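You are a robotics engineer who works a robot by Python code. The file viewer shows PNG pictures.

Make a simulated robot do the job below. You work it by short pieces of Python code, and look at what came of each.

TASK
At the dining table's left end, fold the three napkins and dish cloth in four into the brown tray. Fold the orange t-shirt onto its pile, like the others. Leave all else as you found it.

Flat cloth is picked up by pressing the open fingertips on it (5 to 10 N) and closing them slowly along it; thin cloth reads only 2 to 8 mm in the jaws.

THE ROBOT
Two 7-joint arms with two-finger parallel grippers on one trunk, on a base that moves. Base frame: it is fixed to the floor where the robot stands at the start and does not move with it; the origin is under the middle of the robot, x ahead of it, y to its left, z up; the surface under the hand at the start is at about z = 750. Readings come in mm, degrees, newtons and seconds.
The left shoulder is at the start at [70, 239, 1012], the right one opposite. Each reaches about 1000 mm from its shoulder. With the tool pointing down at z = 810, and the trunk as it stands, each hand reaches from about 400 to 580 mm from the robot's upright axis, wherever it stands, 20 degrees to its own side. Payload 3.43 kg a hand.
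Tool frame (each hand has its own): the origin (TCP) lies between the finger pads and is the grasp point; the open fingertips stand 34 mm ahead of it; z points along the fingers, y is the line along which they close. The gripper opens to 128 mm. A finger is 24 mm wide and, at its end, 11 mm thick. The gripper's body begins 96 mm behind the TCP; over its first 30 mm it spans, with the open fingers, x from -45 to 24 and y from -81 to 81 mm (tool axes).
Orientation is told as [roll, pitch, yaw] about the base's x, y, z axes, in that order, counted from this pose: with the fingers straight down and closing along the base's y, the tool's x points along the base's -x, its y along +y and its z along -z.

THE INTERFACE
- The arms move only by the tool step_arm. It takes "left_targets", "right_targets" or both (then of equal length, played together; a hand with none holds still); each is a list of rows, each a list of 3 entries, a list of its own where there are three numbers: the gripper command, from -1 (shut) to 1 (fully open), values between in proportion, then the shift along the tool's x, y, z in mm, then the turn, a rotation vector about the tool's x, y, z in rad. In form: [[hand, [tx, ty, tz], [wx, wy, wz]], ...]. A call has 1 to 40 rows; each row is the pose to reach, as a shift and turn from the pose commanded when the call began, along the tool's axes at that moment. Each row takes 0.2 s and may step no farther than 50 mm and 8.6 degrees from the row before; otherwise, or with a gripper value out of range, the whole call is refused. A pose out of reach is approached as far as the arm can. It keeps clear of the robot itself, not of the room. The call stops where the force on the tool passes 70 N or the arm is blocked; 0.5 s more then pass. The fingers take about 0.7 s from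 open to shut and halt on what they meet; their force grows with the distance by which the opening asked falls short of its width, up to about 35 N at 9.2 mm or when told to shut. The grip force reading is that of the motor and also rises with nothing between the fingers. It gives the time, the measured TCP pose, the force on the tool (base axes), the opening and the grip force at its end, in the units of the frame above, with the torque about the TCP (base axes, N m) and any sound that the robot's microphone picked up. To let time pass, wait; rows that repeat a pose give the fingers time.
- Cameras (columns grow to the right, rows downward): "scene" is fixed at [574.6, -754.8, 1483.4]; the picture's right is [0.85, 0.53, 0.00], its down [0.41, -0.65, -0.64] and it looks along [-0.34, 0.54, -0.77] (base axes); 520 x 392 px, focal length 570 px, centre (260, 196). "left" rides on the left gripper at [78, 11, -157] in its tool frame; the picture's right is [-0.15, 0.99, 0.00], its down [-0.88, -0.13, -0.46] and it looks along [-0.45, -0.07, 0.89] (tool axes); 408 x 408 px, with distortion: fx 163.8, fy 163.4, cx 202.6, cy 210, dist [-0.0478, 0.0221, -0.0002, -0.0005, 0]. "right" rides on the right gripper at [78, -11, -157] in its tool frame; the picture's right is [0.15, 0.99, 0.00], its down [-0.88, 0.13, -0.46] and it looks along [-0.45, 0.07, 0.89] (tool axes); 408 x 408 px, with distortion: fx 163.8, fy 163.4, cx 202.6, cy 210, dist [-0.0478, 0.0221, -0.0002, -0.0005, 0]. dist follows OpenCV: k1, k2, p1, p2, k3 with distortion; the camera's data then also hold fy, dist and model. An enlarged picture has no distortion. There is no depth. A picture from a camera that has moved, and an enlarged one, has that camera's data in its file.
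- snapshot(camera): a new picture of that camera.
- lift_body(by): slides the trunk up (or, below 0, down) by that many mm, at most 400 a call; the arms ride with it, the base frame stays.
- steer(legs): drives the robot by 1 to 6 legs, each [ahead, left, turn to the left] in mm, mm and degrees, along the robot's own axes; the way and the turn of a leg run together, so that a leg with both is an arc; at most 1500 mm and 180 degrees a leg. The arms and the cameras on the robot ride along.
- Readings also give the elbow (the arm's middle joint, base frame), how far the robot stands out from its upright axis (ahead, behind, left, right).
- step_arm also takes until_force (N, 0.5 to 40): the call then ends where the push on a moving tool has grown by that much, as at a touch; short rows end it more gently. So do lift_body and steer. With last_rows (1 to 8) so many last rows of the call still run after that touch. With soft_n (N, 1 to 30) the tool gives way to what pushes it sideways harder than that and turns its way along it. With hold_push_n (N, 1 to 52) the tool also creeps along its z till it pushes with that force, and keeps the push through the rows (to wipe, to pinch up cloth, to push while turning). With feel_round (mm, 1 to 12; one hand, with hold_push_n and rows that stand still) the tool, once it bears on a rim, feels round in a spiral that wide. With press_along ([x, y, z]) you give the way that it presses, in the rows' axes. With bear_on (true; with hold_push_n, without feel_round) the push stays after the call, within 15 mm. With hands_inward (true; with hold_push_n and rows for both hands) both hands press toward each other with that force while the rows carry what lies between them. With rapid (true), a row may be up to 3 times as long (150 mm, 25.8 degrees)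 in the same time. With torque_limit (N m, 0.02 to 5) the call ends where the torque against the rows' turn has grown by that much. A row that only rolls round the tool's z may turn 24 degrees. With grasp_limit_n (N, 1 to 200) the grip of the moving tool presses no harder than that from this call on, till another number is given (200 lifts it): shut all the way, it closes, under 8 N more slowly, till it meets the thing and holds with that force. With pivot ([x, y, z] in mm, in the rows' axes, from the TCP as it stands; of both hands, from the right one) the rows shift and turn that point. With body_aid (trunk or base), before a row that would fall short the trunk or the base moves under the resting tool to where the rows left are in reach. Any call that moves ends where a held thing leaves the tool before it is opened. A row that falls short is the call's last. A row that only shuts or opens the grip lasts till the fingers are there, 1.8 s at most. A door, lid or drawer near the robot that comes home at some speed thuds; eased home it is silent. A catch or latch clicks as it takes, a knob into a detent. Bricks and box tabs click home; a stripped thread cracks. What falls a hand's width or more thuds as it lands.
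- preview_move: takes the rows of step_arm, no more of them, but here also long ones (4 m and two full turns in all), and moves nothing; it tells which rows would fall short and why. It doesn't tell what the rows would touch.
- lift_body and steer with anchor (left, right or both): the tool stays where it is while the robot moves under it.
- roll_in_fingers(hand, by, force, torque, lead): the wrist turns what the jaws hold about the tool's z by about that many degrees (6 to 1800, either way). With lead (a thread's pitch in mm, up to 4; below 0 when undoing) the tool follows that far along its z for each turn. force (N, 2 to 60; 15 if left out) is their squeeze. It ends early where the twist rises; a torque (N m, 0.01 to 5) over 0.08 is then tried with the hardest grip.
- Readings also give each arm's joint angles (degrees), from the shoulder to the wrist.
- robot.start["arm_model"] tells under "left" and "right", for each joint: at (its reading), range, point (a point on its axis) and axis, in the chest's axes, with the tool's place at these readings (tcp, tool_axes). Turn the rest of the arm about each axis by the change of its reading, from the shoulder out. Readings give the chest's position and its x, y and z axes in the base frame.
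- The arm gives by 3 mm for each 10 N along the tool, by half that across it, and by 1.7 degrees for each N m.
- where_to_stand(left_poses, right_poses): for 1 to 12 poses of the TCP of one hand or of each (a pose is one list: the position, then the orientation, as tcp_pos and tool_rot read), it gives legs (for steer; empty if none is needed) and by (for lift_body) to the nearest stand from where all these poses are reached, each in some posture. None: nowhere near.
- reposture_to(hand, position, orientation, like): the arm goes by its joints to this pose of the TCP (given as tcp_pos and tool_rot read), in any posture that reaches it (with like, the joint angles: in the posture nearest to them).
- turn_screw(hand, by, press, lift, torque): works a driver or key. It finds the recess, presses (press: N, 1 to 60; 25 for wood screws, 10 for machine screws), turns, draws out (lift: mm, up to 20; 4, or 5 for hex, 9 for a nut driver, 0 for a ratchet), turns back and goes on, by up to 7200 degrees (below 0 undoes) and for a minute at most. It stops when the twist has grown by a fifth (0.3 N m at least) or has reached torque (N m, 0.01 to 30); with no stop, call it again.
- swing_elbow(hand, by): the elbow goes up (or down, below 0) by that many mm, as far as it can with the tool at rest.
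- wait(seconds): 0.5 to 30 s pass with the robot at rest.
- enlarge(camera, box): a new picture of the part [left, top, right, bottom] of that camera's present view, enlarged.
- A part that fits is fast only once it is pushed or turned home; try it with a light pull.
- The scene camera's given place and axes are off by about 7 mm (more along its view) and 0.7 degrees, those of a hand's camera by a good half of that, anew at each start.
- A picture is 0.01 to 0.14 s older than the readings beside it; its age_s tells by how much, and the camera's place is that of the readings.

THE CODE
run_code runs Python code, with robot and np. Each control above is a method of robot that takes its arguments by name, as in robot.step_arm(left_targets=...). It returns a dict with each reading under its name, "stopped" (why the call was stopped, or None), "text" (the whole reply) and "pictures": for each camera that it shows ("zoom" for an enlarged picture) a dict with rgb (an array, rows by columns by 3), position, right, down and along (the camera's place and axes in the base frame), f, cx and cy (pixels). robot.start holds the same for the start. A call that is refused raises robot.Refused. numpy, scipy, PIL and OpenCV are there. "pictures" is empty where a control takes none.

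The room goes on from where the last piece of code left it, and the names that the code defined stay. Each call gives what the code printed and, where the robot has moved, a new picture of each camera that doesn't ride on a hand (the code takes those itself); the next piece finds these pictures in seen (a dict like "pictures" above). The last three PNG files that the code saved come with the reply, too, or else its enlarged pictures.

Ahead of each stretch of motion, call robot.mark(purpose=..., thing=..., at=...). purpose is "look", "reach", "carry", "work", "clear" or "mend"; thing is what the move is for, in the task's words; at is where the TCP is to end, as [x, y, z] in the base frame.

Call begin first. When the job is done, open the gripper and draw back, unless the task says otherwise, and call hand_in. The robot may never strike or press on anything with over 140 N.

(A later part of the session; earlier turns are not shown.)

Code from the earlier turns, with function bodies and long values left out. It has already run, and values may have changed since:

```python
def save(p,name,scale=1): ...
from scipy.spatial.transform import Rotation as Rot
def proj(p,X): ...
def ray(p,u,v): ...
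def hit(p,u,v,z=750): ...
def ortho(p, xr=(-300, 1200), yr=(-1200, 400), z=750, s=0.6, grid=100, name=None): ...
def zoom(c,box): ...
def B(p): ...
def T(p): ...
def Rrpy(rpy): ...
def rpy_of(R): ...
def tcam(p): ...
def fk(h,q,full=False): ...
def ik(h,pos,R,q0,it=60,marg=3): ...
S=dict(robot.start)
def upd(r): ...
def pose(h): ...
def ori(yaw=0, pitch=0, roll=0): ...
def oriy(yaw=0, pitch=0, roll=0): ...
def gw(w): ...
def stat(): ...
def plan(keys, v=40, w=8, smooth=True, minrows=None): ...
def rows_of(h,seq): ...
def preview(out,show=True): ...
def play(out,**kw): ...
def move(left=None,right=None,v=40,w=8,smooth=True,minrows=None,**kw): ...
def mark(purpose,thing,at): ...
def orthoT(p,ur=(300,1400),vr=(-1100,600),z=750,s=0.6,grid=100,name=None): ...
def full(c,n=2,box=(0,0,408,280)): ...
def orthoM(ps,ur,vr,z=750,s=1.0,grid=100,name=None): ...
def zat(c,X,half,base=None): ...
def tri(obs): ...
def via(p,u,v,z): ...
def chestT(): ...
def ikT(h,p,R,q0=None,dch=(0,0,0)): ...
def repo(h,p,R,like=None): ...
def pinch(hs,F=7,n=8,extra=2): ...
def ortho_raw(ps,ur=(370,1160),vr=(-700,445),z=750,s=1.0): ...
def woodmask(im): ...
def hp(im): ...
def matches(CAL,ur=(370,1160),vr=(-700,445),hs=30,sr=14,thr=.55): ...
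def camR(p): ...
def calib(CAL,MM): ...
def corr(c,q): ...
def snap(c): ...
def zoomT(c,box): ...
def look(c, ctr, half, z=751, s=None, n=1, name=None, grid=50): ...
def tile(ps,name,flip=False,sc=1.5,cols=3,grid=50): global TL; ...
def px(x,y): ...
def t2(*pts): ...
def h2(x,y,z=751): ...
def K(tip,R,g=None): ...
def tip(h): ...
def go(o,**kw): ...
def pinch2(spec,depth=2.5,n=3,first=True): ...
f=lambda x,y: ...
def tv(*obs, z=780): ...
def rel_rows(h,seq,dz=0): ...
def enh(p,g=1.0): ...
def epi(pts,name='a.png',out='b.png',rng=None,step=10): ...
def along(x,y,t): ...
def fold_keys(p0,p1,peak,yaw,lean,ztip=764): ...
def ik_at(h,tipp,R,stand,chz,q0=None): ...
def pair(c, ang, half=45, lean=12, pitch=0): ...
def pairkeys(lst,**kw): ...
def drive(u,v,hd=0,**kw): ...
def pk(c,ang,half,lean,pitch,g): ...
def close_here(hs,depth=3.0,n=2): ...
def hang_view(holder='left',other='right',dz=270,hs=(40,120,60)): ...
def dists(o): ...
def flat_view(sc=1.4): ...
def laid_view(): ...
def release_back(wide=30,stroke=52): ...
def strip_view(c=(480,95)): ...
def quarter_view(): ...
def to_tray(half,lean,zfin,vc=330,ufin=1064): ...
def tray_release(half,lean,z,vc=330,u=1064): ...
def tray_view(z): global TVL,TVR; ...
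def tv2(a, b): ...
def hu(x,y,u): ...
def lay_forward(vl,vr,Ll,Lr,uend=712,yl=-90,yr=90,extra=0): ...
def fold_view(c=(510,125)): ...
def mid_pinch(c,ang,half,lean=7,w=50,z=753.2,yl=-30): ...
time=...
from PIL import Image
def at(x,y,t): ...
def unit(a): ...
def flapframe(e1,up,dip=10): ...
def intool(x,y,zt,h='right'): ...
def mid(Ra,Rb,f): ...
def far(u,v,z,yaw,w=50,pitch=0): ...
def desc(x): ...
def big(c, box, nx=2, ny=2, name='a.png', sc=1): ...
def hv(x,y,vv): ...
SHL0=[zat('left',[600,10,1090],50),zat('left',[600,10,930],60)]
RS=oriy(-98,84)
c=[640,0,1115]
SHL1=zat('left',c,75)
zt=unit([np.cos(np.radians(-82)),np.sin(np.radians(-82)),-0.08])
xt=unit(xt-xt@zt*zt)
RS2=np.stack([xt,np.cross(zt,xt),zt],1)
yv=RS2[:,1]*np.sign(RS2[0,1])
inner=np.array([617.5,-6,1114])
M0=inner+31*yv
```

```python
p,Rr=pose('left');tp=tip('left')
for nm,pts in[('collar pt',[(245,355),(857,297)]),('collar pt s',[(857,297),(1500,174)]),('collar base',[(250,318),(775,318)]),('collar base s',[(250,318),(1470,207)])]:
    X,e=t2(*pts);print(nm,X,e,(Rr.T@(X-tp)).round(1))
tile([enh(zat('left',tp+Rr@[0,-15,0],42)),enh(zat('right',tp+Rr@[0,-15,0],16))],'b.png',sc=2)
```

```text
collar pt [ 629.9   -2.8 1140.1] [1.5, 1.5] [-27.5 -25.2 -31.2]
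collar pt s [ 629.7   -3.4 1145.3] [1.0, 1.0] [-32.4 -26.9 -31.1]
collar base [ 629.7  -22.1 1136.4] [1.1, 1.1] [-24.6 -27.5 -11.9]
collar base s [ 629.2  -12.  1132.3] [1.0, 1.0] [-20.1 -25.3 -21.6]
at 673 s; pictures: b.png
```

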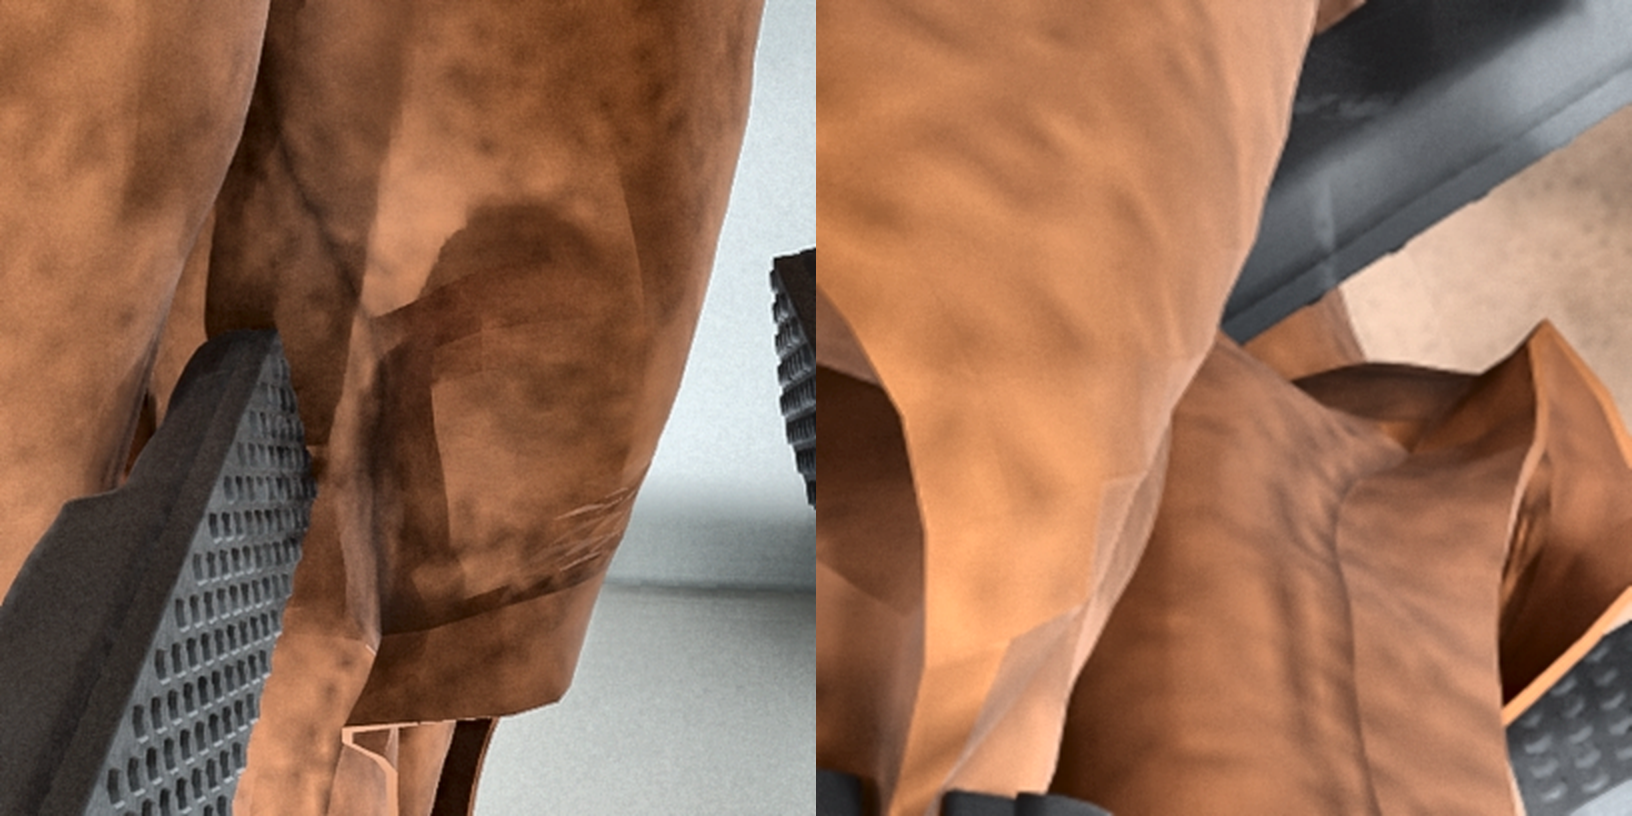

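```python
F0=tp-30.5*yv
Rz=lambda a:Rot.from_euler('z',a,degrees=True).as_matrix()
ks=[]
for a,w,d in[(7,46,1),(14,28,3),(18,13,5)]:
    Rk=Rz(a)@RS2;ks.append(K(F0+w/2*Rk[:,1]+d*Rk[:,2],Rk,gw(w)))
ks.append(K(F0+2*Rk[:,1]+5*Rk[:,2],Rk,-1));ks.append(ks[-1])
mark('reach','orange t-shirt',ks[-1][0])
go(plan({'left':ks},v=20,w=7.5));stat()
tile([enh(zat('left',tip('left'),60)),enh(zat('right',tip('left'),28)),enh(zat('scene',c,90),.6)],'a.png',sc=1.41)
```

```text
left tcp [ 610.   -6. 1114.] tip [ 625.  -37. 1112.] rpy [-72. -74.   9.] w 2.7 gf 20.7 F [0.7 3.1 0.8] q [32, 46, -59, 109, 128, -11, -63] elb [ 281.  458. 1171.]
right tcp [ 600.  -49. 1335.] tip [ 600.  -49. 1301.] rpy [ -0.  -0. -35.] w 2.4 gf 34.7 F [-1.2 -0.9 -0.1] q [117, 11, -105, 91, 116, -81, 109] elb [ 474. -365. 1614.]
robot [ 22. -68.] -0.6 chest z 1429.4 t 674.0 stopped None
at 675 s; pictures: scene, a.png
```

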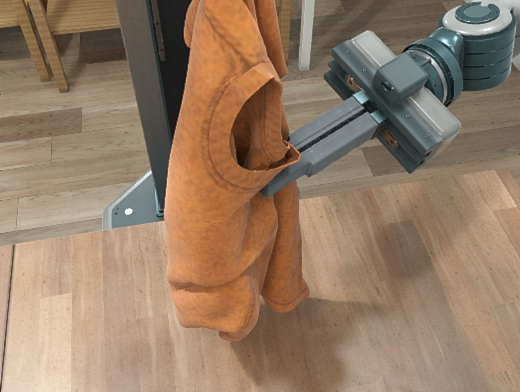

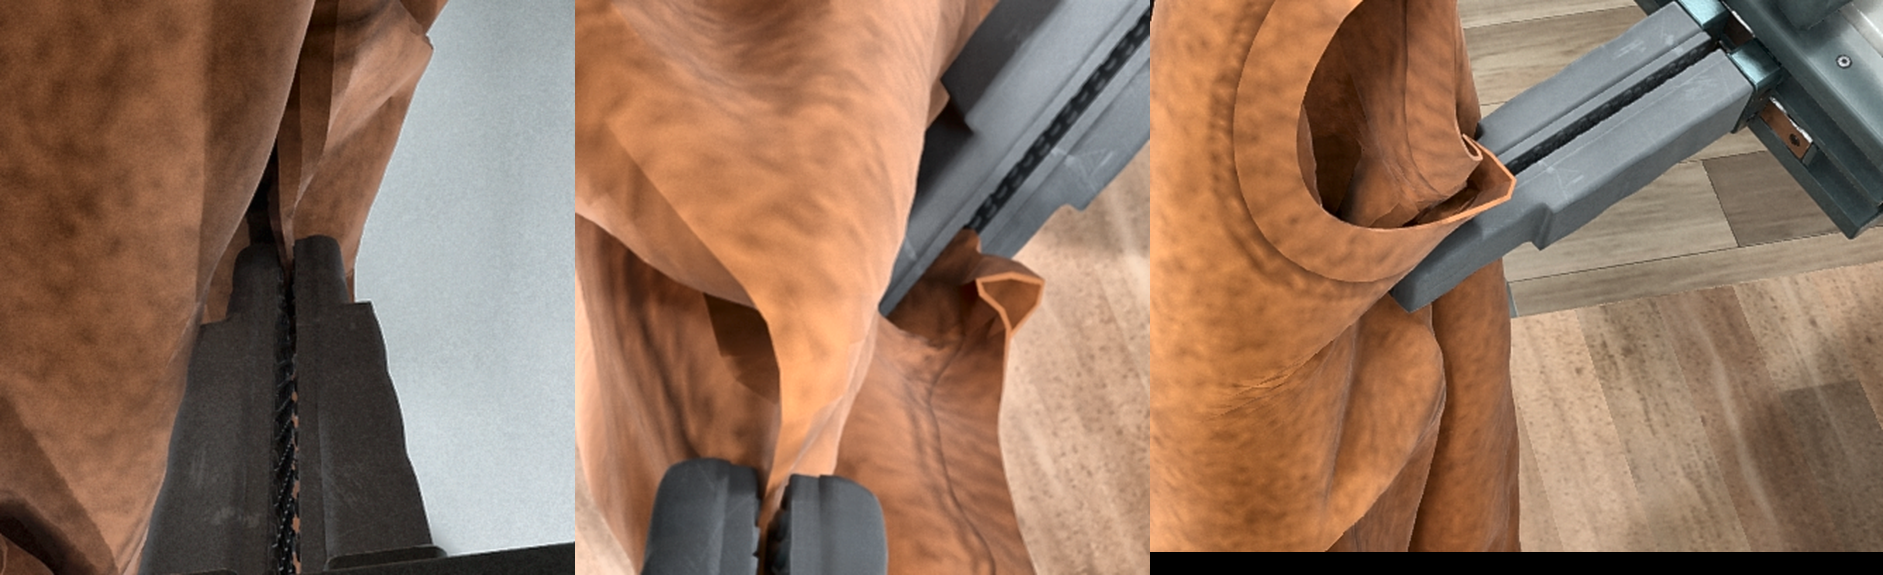

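```python
mark('work','orange t-shirt',[570,78,1282])
Lk=[K([622,-8,1135],mid(pose('left')[1],oriy(-90,60),.55),-1),K([600,40,1185],oriy(-90,48),-1),K([582,68,1228],oriy(-90,20),-1),K([570,78,1250],ori(-90),-1)]
Rk_=[K([598,-75,1290],ori(-10),-1),K([590,-110,1272],ori(25),-1),K([578,-135,1255],ori(60),-1),K([570,-147,1245],ori(90),-1)]
o=plan({'left':Lk,'right':Rk_},v=22,w=7);dists(o);go(o);stat();time.sleep(2)
tile([enh(zat('left',[570,100,1000],70)),enh(snap('scene'),.6),enh(zat('right',[570,-160,1000],70))],'a.png',sc=1.41)
```

```text
[186, 180, 175, 171, 168, 166, 167, 170, 174, 179, 185, 192, 199, 205, 209, 214, 218, 222, 225]
left tcp [ 570.   78. 1283.] tip [ 570.   78. 1249.] rpy [ -0.   0. -90.] w 2.7 gf 21.3 F [ 0.7  0.2 -1.2] q [98, 37, -87, 112, 99, -95, -14] elb [ 456.  396. 1489.]
right tcp [ 570. -148. 1279.] tip [ 570. -148. 1245.] rpy [ 0.  0. 90.] w 2.4 gf 34.9 F [-0.8 -0.2  0.2] q [104, 26, -96, 108, 102, -87, -10] elb [ 474. -475. 1529.]
robot [ 22. -68.] -0.6 chest z 1433.6 t 680.4 stopped None
at 681 s; pictures: scene, a.png
```

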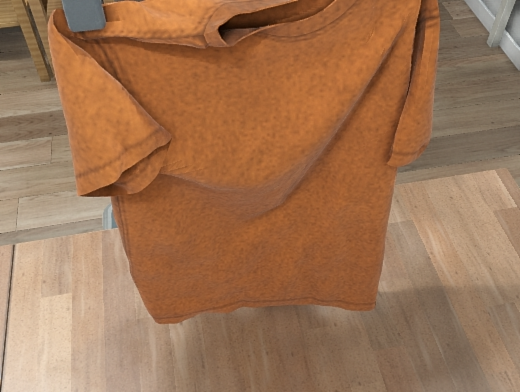

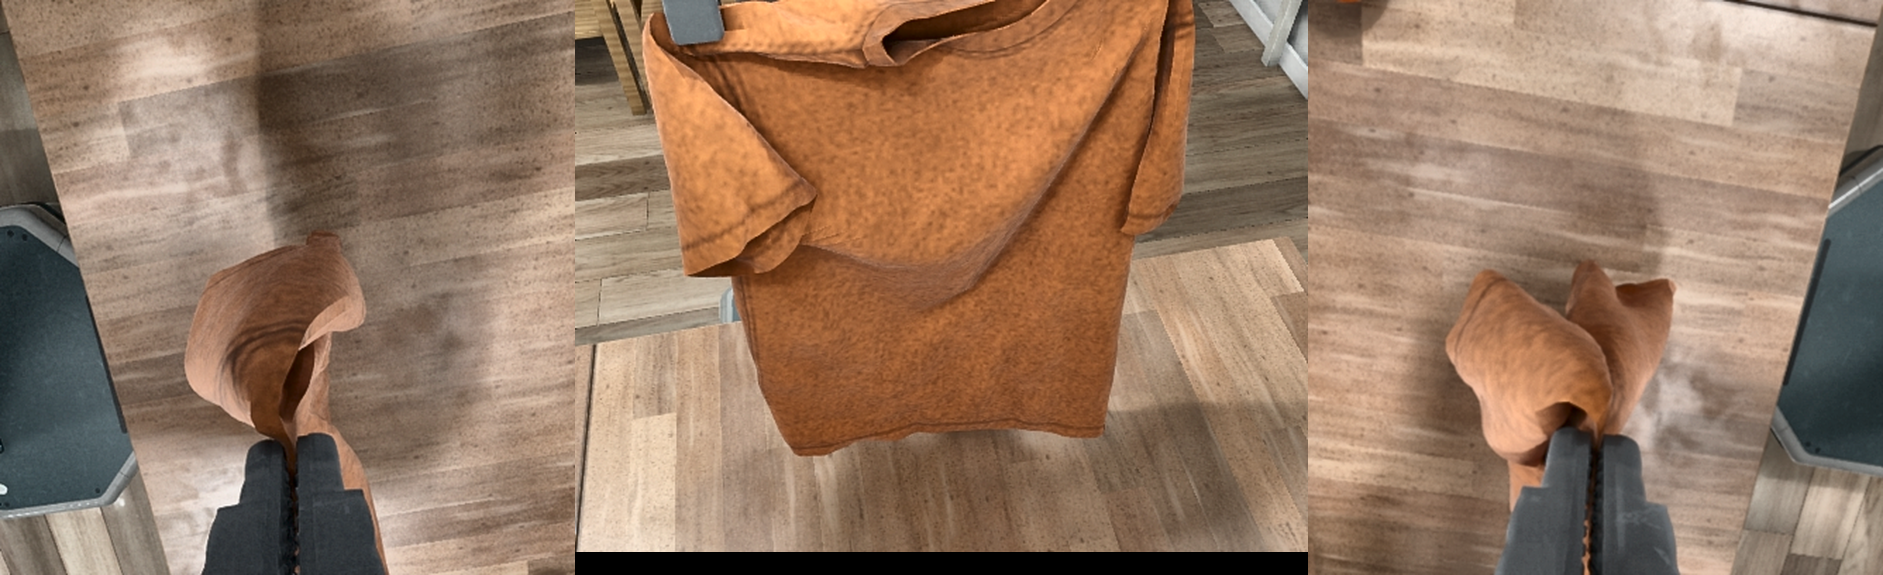

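```python
print(hu(810,455,570),hu(1100,437,570),hu(950,430,570))
mark('work','orange t-shirt',[530,88,1280])
o=plan({'left':[K([530,88,1247],ori(-65),-1)],'right':[K([530,-154,1243],ori(45),-1)]},v=10,w=6);go(o);stat();time.sleep(2)
tile([enh(zat('left',[530,110,1050],70)),enh(snap('scene'),.6),enh(zat('right',[530,-170,1050],70))],'a.png',sc=1.41)
```

```text
[ 570.  -147.9  790.9] [570.  142.9 730.7] [570.  -15.  795.8]
left tcp [ 530.   88. 1281.] tip [ 530.   87. 1247.] rpy [  0.  -0. -65.] w 2.7 gf 21.0 F [ 0.6 -1.3 -1.2] q [101, 40, -89, 120, 101, -92, 17] elb [ 440.  415. 1497.]
right tcp [ 530. -154. 1277.] tip [ 530. -154. 1243.] rpy [ 0. -0. 45.] w 2.4 gf 35.0 F [-1.   1.5 -0.1] q [109, 28, -100, 116, 104, -82, 40] elb [ 462. -485. 1552.]
robot [ 22. -68.] -0.6 chest z 1429.3 t 683.3 stopped None
at 685 s; pictures: scene, a.png
```

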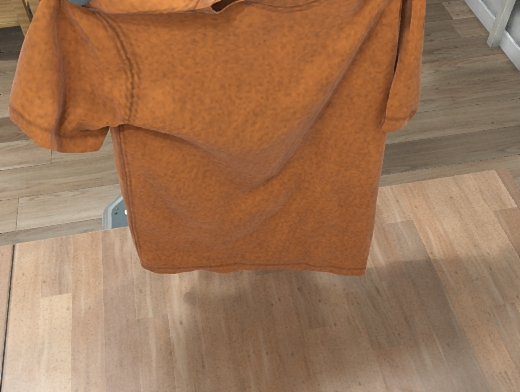

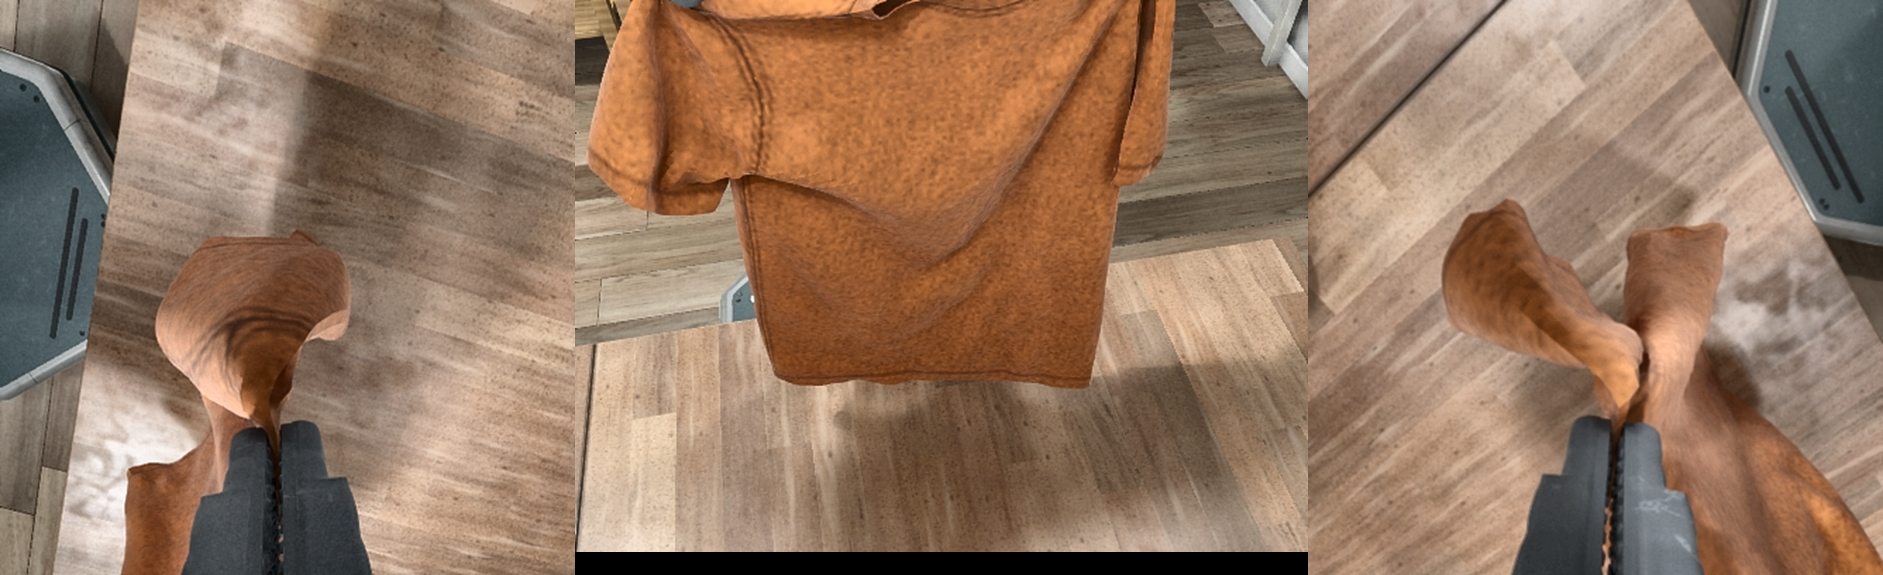

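```python
mark('work','orange t-shirt',[338,85,1170])
vl,vr=84,-152
def both(lst,yl,yr,dzl=3): return {'left':[K([u,vl,z+dzl],ori(yl,p),-1) for u,z,p in lst],'right':[K([u,vr,z],ori(yr,p),-1) for u,z,p in lst]}
o=plan(both([(420,1243,-8),(338,1232,-18)],-38,45),v=[24,18]);go(o)
upd(robot.lift_body(by=-105));stat();time.sleep(1)
tile([enh(zat('left',[338,110,900],80)),enh(snap('scene'),.6),enh(zat('right',[338,-170,900],80))],'a.png',sc=1.41)
```

```text
left tcp [ 348.   85. 1163.] tip [ 338.   85. 1131.] rpy [-11.  14. -40.] w 2.7 gf 21.7 F [ 0.1 -1.2 -0.9] q [102, 41, -91, 139, 119, -86, 60] elb [ 436.  420. 1396.]
right tcp [ 349. -153. 1161.] tip [ 338. -153. 1128.] rpy [13. 13. 47.] w 2.4 gf 34.3 F [-1.   1.7 -0.2] q [107, 28, -97, 134, 120, -77, 55] elb [ 466. -484. 1437.]
robot [ 22. -68.] -0.6 chest z 1324.6 t 690.1 stopped None
at 691 s; pictures: scene, a.png
```

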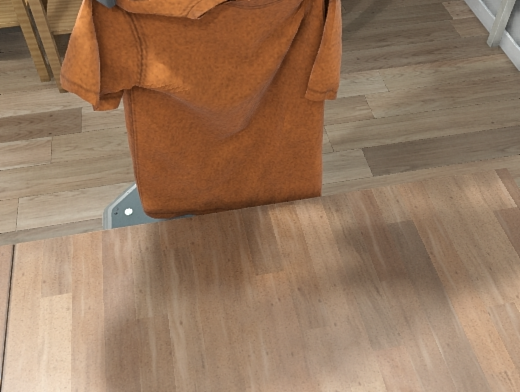

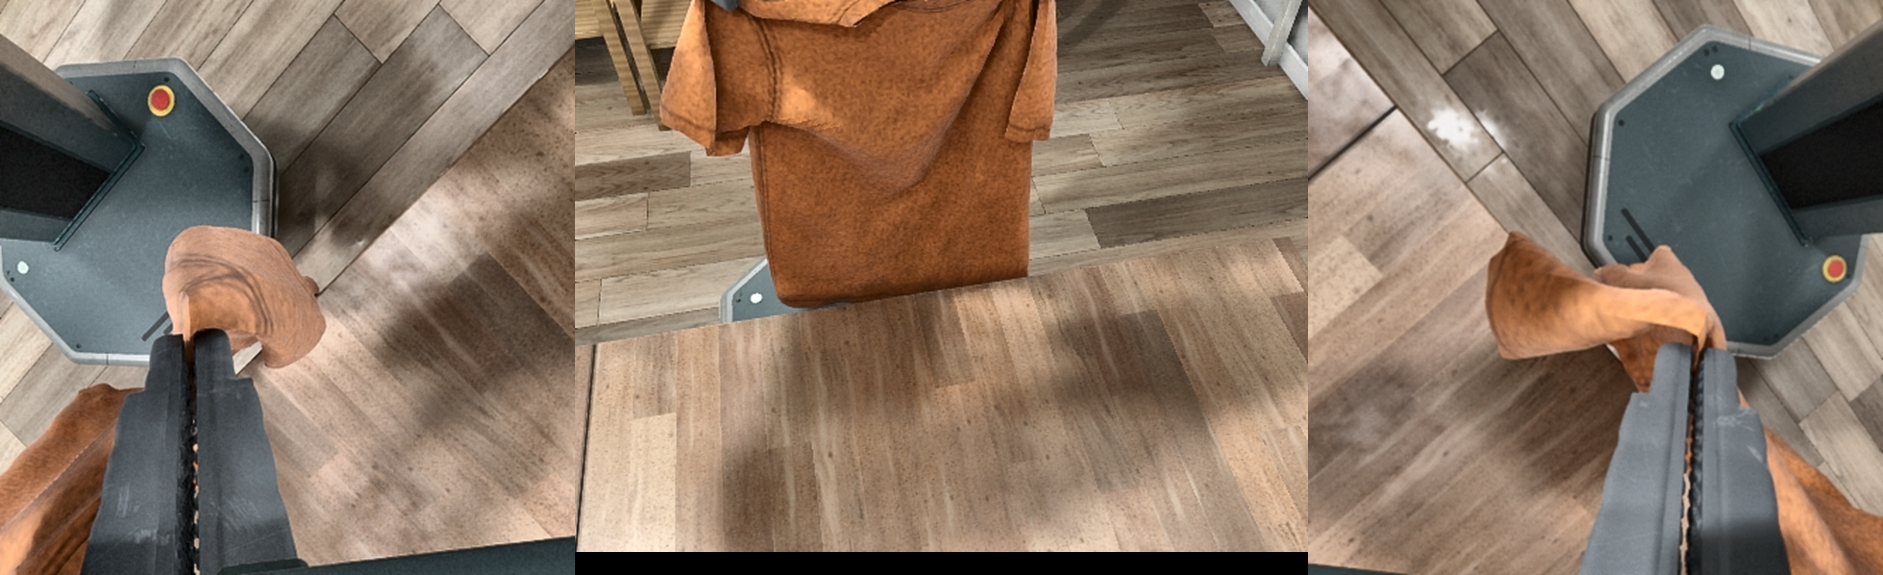

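```python
mark('work','orange t-shirt',[610,85,1044])
vl,vr=83,-150
go(plan(both([(410,1085,-6),(480,1012,6)],-45,45),v=[18,22]))
drive(152,-68,0);stat();time.sleep(.5)
tile([enh(zat('left',[600,110,900],90)),enh(snap('scene'),.6),enh(zat('right',[600,-170,900],90))],'a.png',sc=1.41)
```

```text
left tcp [ 603.   91. 1049.] tip [ 606.   91. 1015.] rpy [  4.  -4. -44.] w 2.7 gf 21.3 F [ 0.9 -0.3 -1.1] q [91, 41, -99, 135, 78, -84, 51] elb [ 566.  426. 1327.]
right tcp [ 606. -143. 1046.] tip [ 610. -143. 1012.] rpy [-5. -4. 46.] w 2.4 gf 35.3 F [-0.8 -0.4  0.2] q [100, 25, -109, 130, 81, -74, 60] elb [ 618. -463. 1384.]
robot [152. -67.] 0.2 chest z 1326.7 t 697.0 stopped None
at 699 s; pictures: scene, a.png
```

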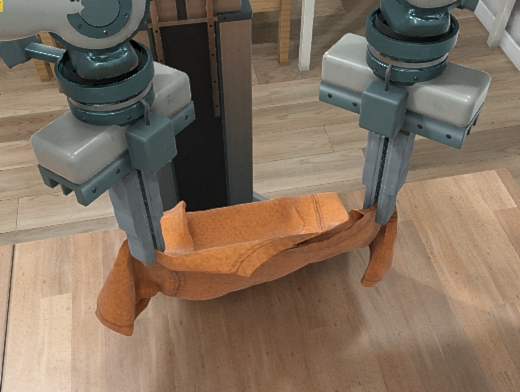

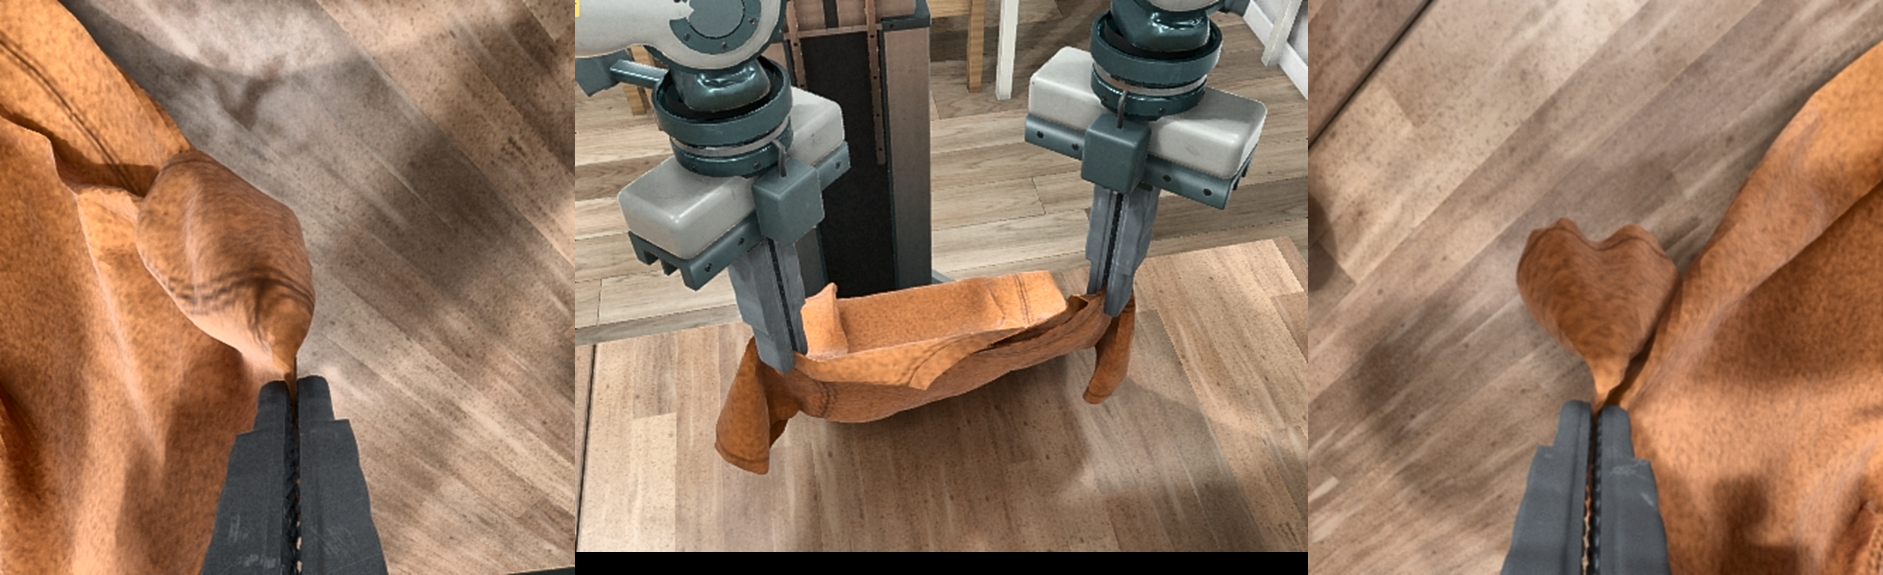

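```python
mark('work','orange t-shirt',[850,90,804])
pr=[(680,935,6,45),(755,858,5,50),(820,797,3,65),(850,772,0,80)]
o=plan({'left':[K([u,91,z],ori(-y,p),-1) for u,z,p,y in pr],'right':[K([u,-144,z],ori(y,p),-1) for u,z,p,y in pr]},v=[24,26,22,12]);go(o);stat()
def shirt_view(c=(630,-20),half=310,z=755,name='a.png'):
    global VL,VR,VS
    im,VL=look('left',c,half,z=z,n=3);im2,VR=look('right',c,half,z=z,n=3)
    tile([enh({'rgb':np.array(im)},.5),enh({'rgb':np.array(im2)},.5)],name,sc=1.15)
shirt_view()
im,VS=look('scene',(560,-20),260,z=755,n=3);Image.fromarray(enh({'rgb':np.array(im)},.5)['rgb']).save('b.png')
```

```text
left tcp [850.  91. 806.] tip [850.  91. 772.] rpy [  0.   0. -80.] w 2.7 gf 20.9 F [-0.   0.1 -0.1] q [73, 20, -105, 62, 84, -64, -34] elb [ 613.  285. 1195.]
right tcp [ 850. -144.  806.] tip [ 850. -144.  772.] rpy [ 0.  0. 80.] w 2.4 gf 35.6 F [-1.8 -0.4  0.5] q [75, 10, -112, 58, 90, -62, -30] elb [ 630. -352. 1205.]
robot [152. -67.] 0.2 chest z 1326.7 t 703.5 stopped None
at 703 s; pictures: scene, a.png, b.png
```

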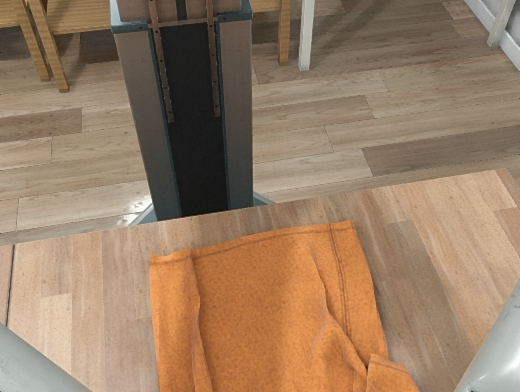

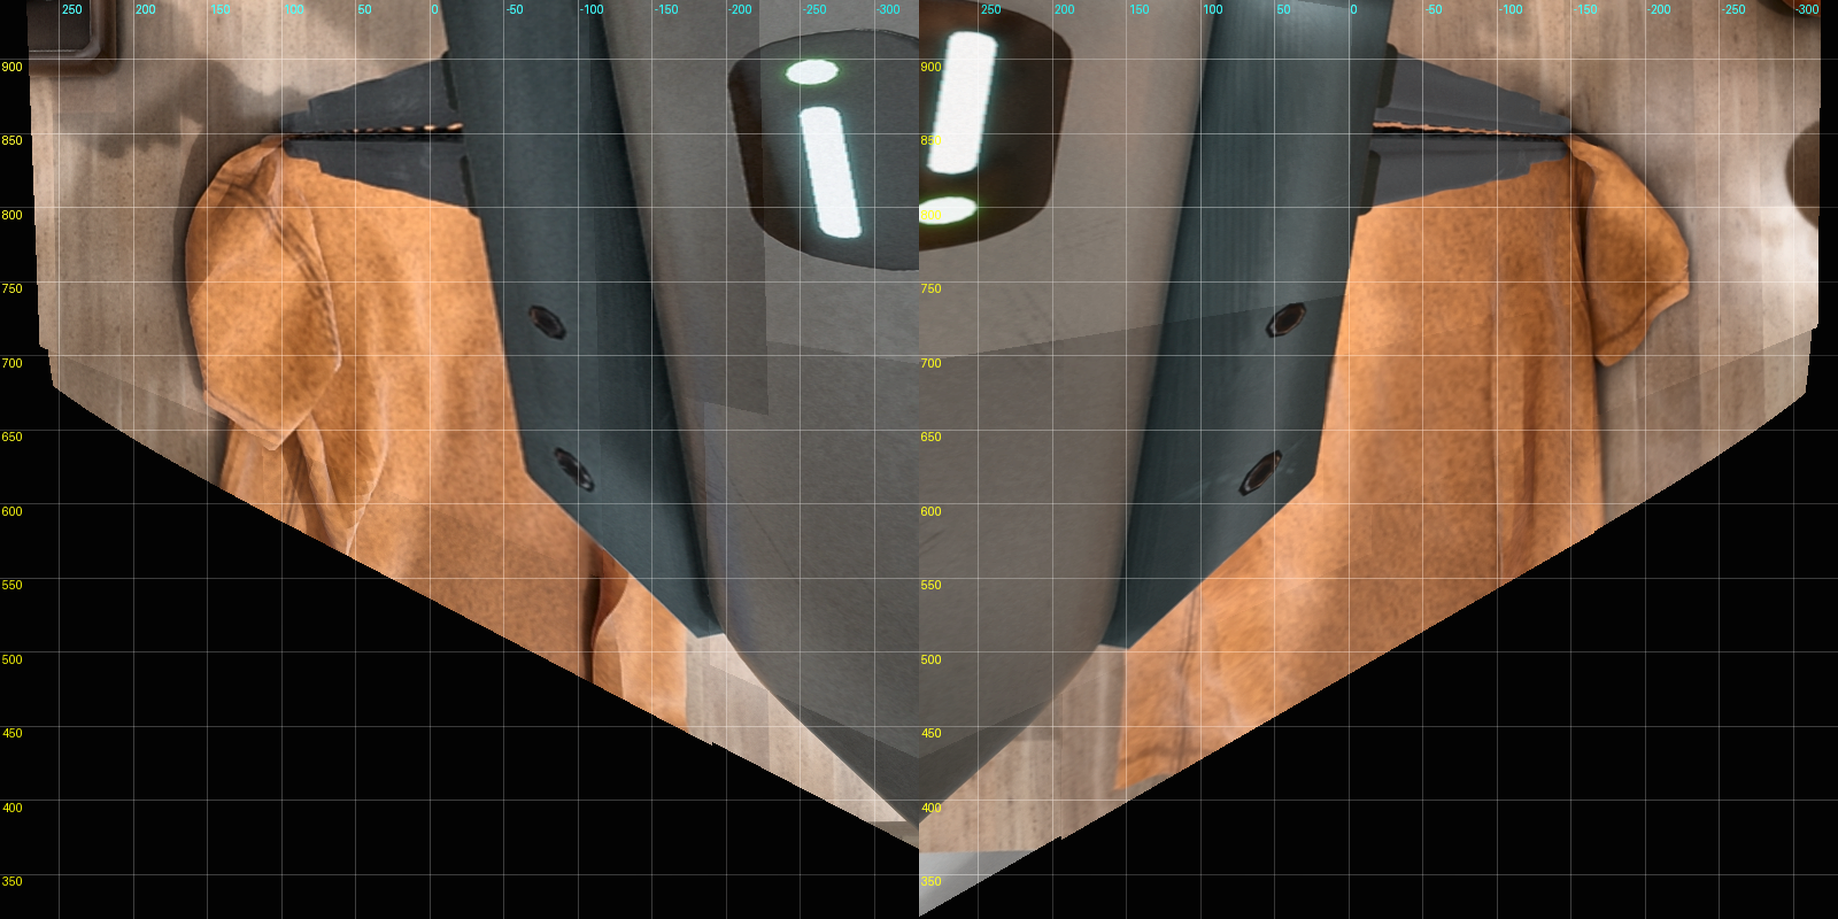

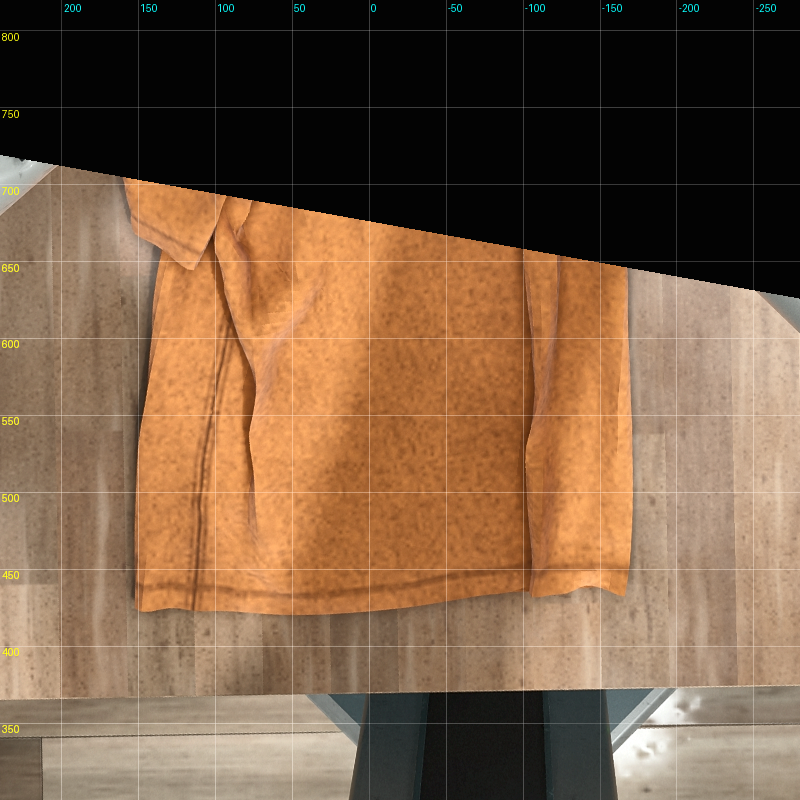

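```python
mark('clear','orange t-shirt',[620,60,1024])
o=plan({'left':[K([852,91,768],ori(-80,-4),gw(30)),K([872,92,762],ori(-82,-6),gw(32)),K([892,93,761],ori(-82,-6),gw(32)),K([870,95,850],ori(-60,0),gw(60)),K([740,75,990],ori(-10,0),gw(110))]},v=[8,10,10,30,36],minrows=[2,1,1,1,1]);go(o);stat()
im,VL=look('left',(660,0),270,z=758,n=3);Image.fromarray(enh({'rgb':np.array(im)},.5)['rgb']).resize((1200,1200),Image.BICUBIC).save('a.png')
tile([enh(snap('left')),enh(snap('right'))],'b.png',sc=2)
```

```text
left tcp [ 740.   76. 1024.] tip [740.  76. 990.] rpy [  0.  -0. -10.] w 110.4 gf 0.1 F [ 0.7  0.2 -0.4] q [91, 33, -102, 104, 88, -79, 61] elb [ 597.  378. 1328.]
right tcp [ 850. -143.  806.] tip [ 850. -144.  772.] rpy [ 0.  0. 80.] w 2.4 gf 34.6 F [-1.7 -0.6 -0.3] q [75, 10, -112, 57, 90, -62, -30] elb [ 630. -351. 1204.]
robot [152. -67.] 0.2 chest z 1327.6 t 707.8 stopped None
at 708 s; pictures: scene, a.png, b.png
```

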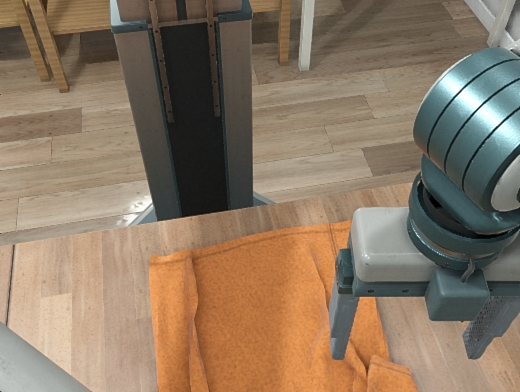

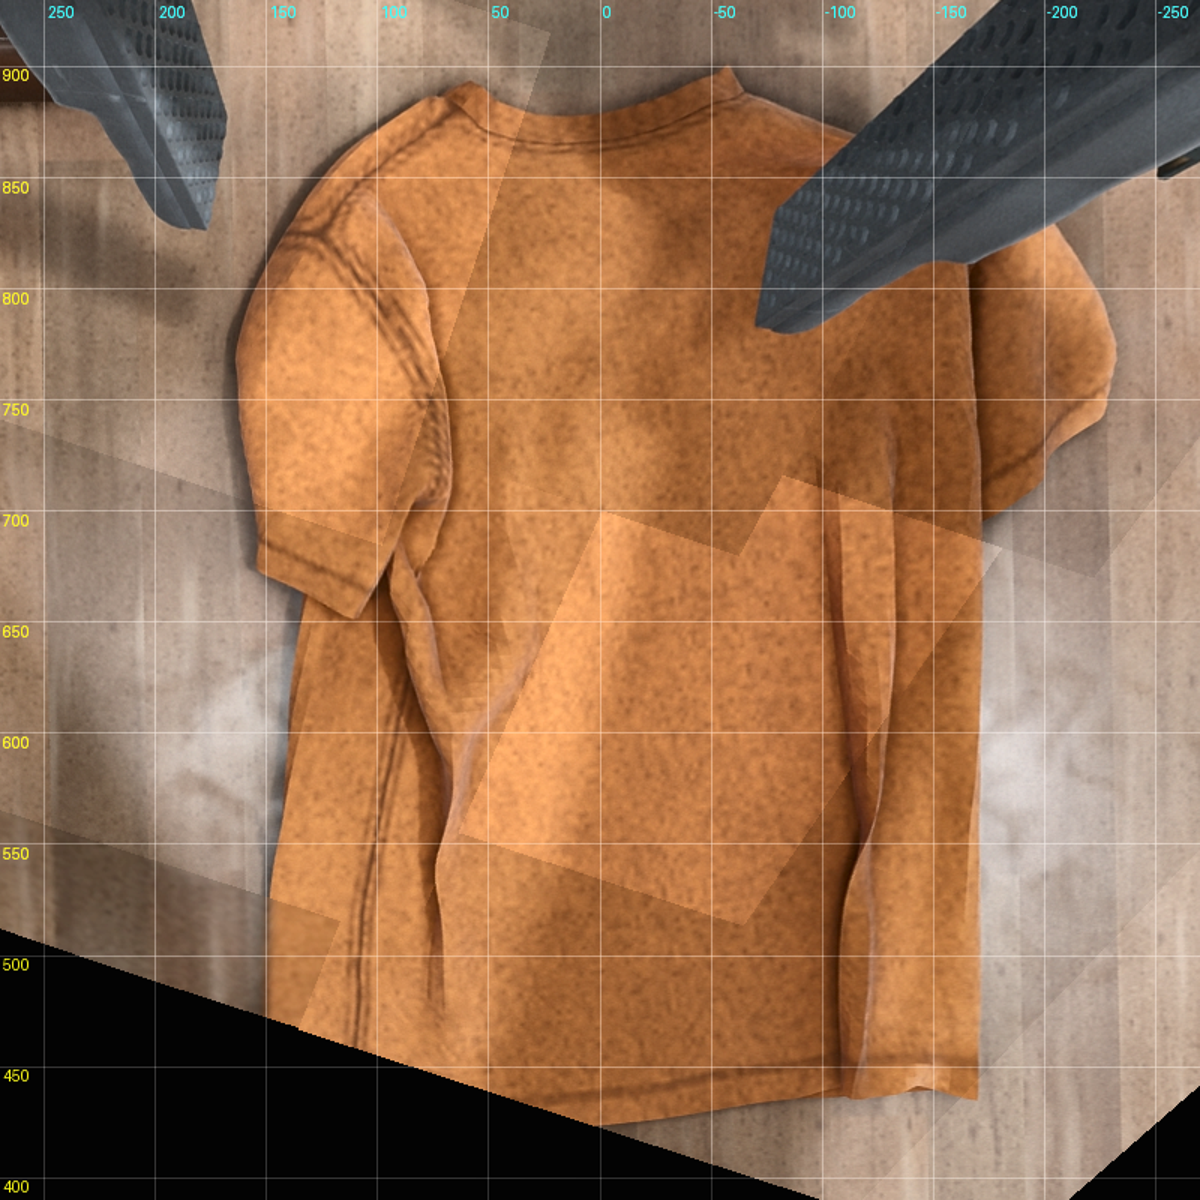

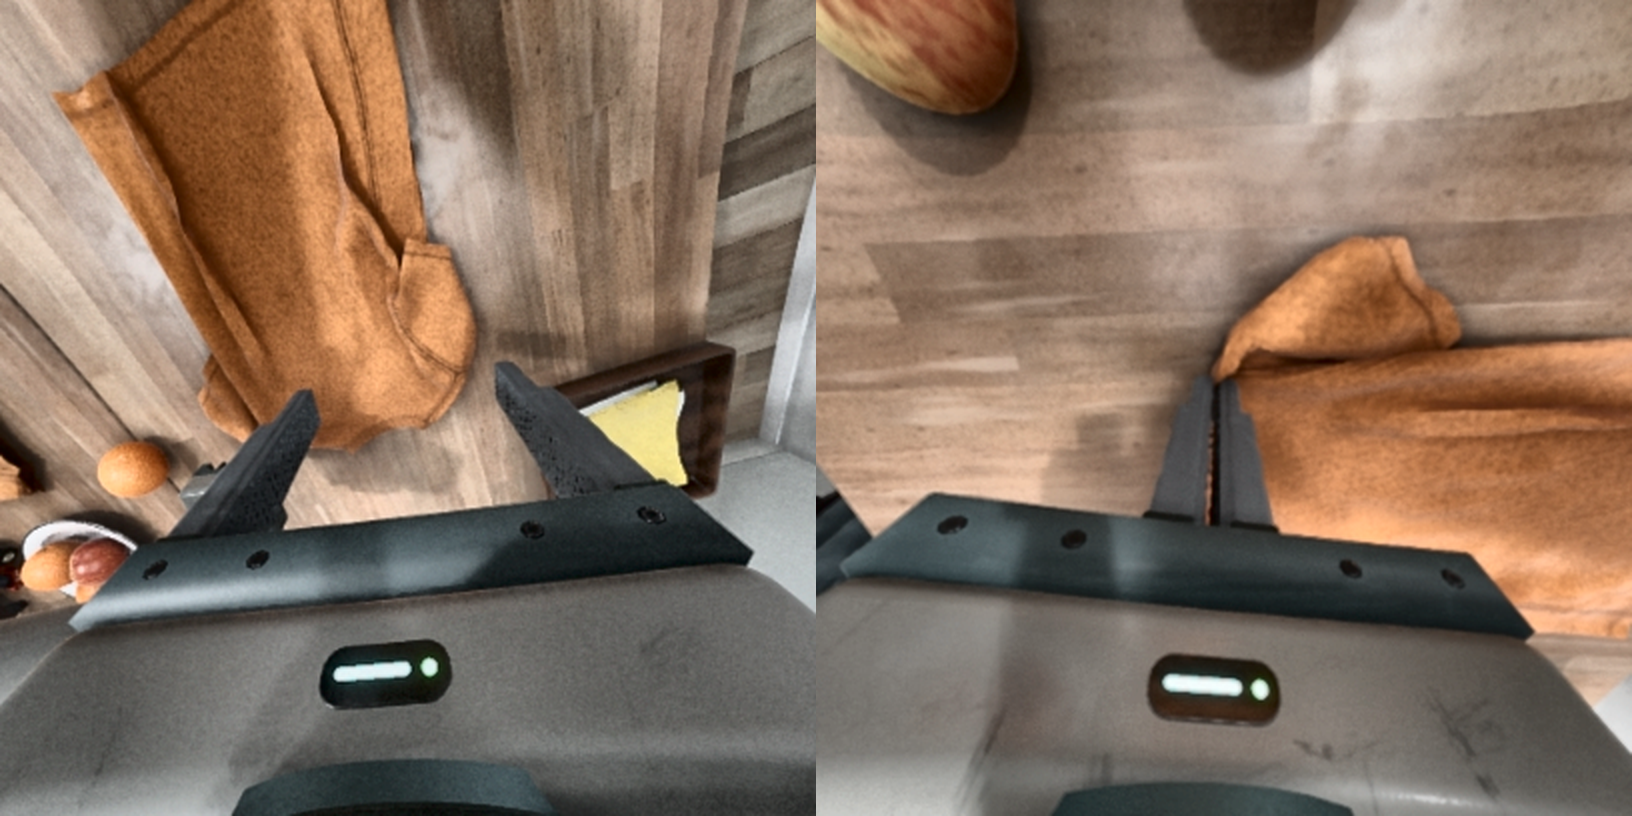

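```python
qL=S['left_joint angles'];qR=S['right_joint angles']
for st in[(75,-68,0),(90,-90,0),(60,-68,0)]:
  for cz in(1200,1260):
    print(st,cz,'L',ik_at('left',[447,-157,749],ori(0),st,cz,[60,20,-95,120,60,-85,100]),ik_at('left',[447,-60,800],ori(0,0,10),st,cz,[60,20,-95,120,60,-85,100]))
    print('      R',ik_at('right',[850,-144,770],ori(80),st,cz,qR),ik_at('right',[850,-60,770],ori(-95),st,cz,[75,10,-112,58,90,-62,140]))
tile([enh(zat('scene',[470,-150,755],45),.6),enh(zat('left',[470,-150,755],28))],'a.png',sc=2)
```

```text
(75, -68, 0) 1200 L ([63, 4, -94, 113, 63, -95, 109], True) ([69, 10, -93, 123, 73, -105, 112], True)
      R ([82, 4, -107, 40, 98, -73, -44], True) ([80, -10, -106, 21, 99, -76, 126], True)
(75, -68, 0) 1260 L ([59, 5, -98, 108, 57, -90, 105], True) ([64, 11, -98, 118, 65, -101, 109], True)
      R ([76, 0, -107, 30, 98, -70, -50], True) ([74, -11, -102, 18, 94, -71, 125], False)
(90, -90, 0) 1200 L ([62, 7, -95, 118, 62, -96, 111], True) ([68, 13, -94, 127, 72, -105, 114], True)
      R ([83, 4, -107, 45, 97, -73, -39], True) ([80, -9, -106, 29, 98, -75, 133], True)
(90, -90, 0) 1260 L ([58, 7, -99, 113, 56, -91, 107], True) ([64, 14, -98, 123, 65, -101, 111], True)
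      R ([77, 1, -107, 36, 97, -69, -44], True) ([74, -14, -105, 16, 96, -72, 126], False)
(60, -68, 0) 1200 L ([64, 5, -94, 111, 64, -94, 107], True) ([70, 11, -93, 121, 73, -104, 110], True)
      R ([81, 0, -106, 31, 99, -74, -50], True) ([79, -11, -102, 18, 96, -76, 124], False)
(60, -68, 0) 1260 L ([59, 5, -97, 106, 58, -90, 103], True) ([65, 11, -97, 117, 66, -100, 107], True)
      R ([74, -9, -104, 7, 100, -72, -63], False) ([74, -10, -98, 18, 90, -71, 125], False)
at 708 s; pictures: a.png
```

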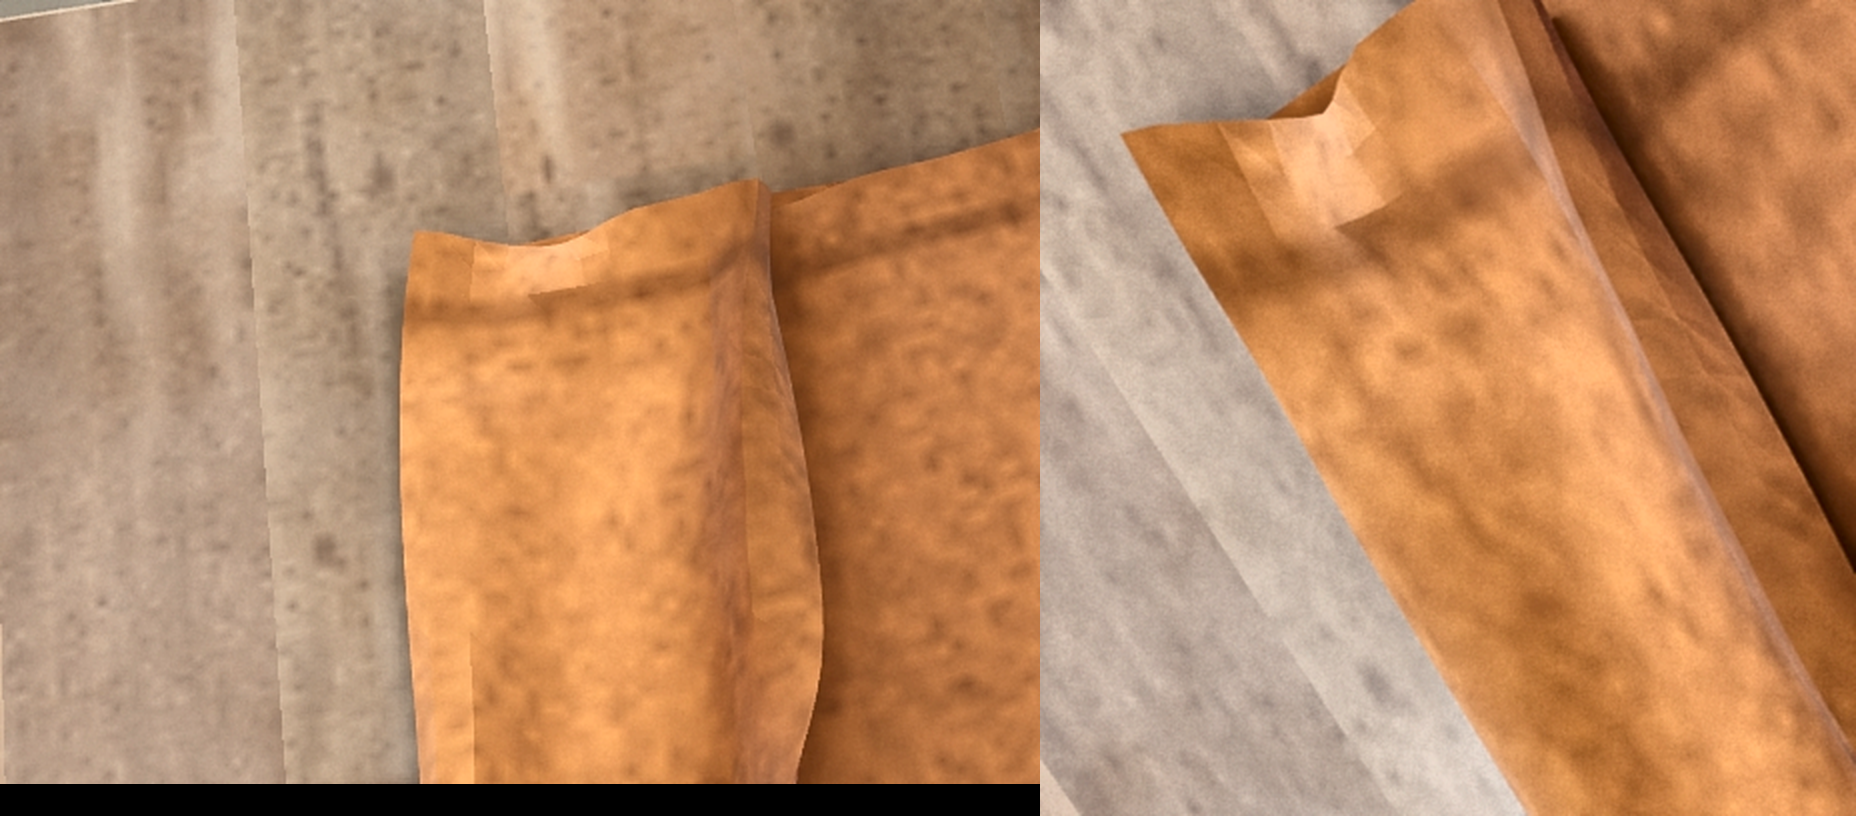

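```python
print(t2((415,232),(1122,133)),h2(402,400,757),h2(420,780,757))
o=plan({'left':[K([560,-90,900],ori(-4),gw(50)),K([460,-159,790],ori(0,0,2.5),gw(33)),K([460,-159,749],ori(0,0,2.5),gw(33)),K([460,-110,810],ori(0),gw(33)),K([460,-60,770],ori(0,0,-15),gw(33))],
        'right':[K([850,-144,772],ori(80)),K([850,-144,772],ori(80)),K([850,-144,772],ori(80)),K([850,-105,815],ori(0)),K([850,-62,775],ori(-92))]},v=35,w=8)
print(preview(o,show=False)['text'][:500])
```

```text
(array([ 438.9, -165.2,  764.1]), [0.6, 0.6]) [ 468.4 -169.9  757. ] [ 540.2 -170.9  757. ]
every row is in reach
at 708 s; pictures: scene
```

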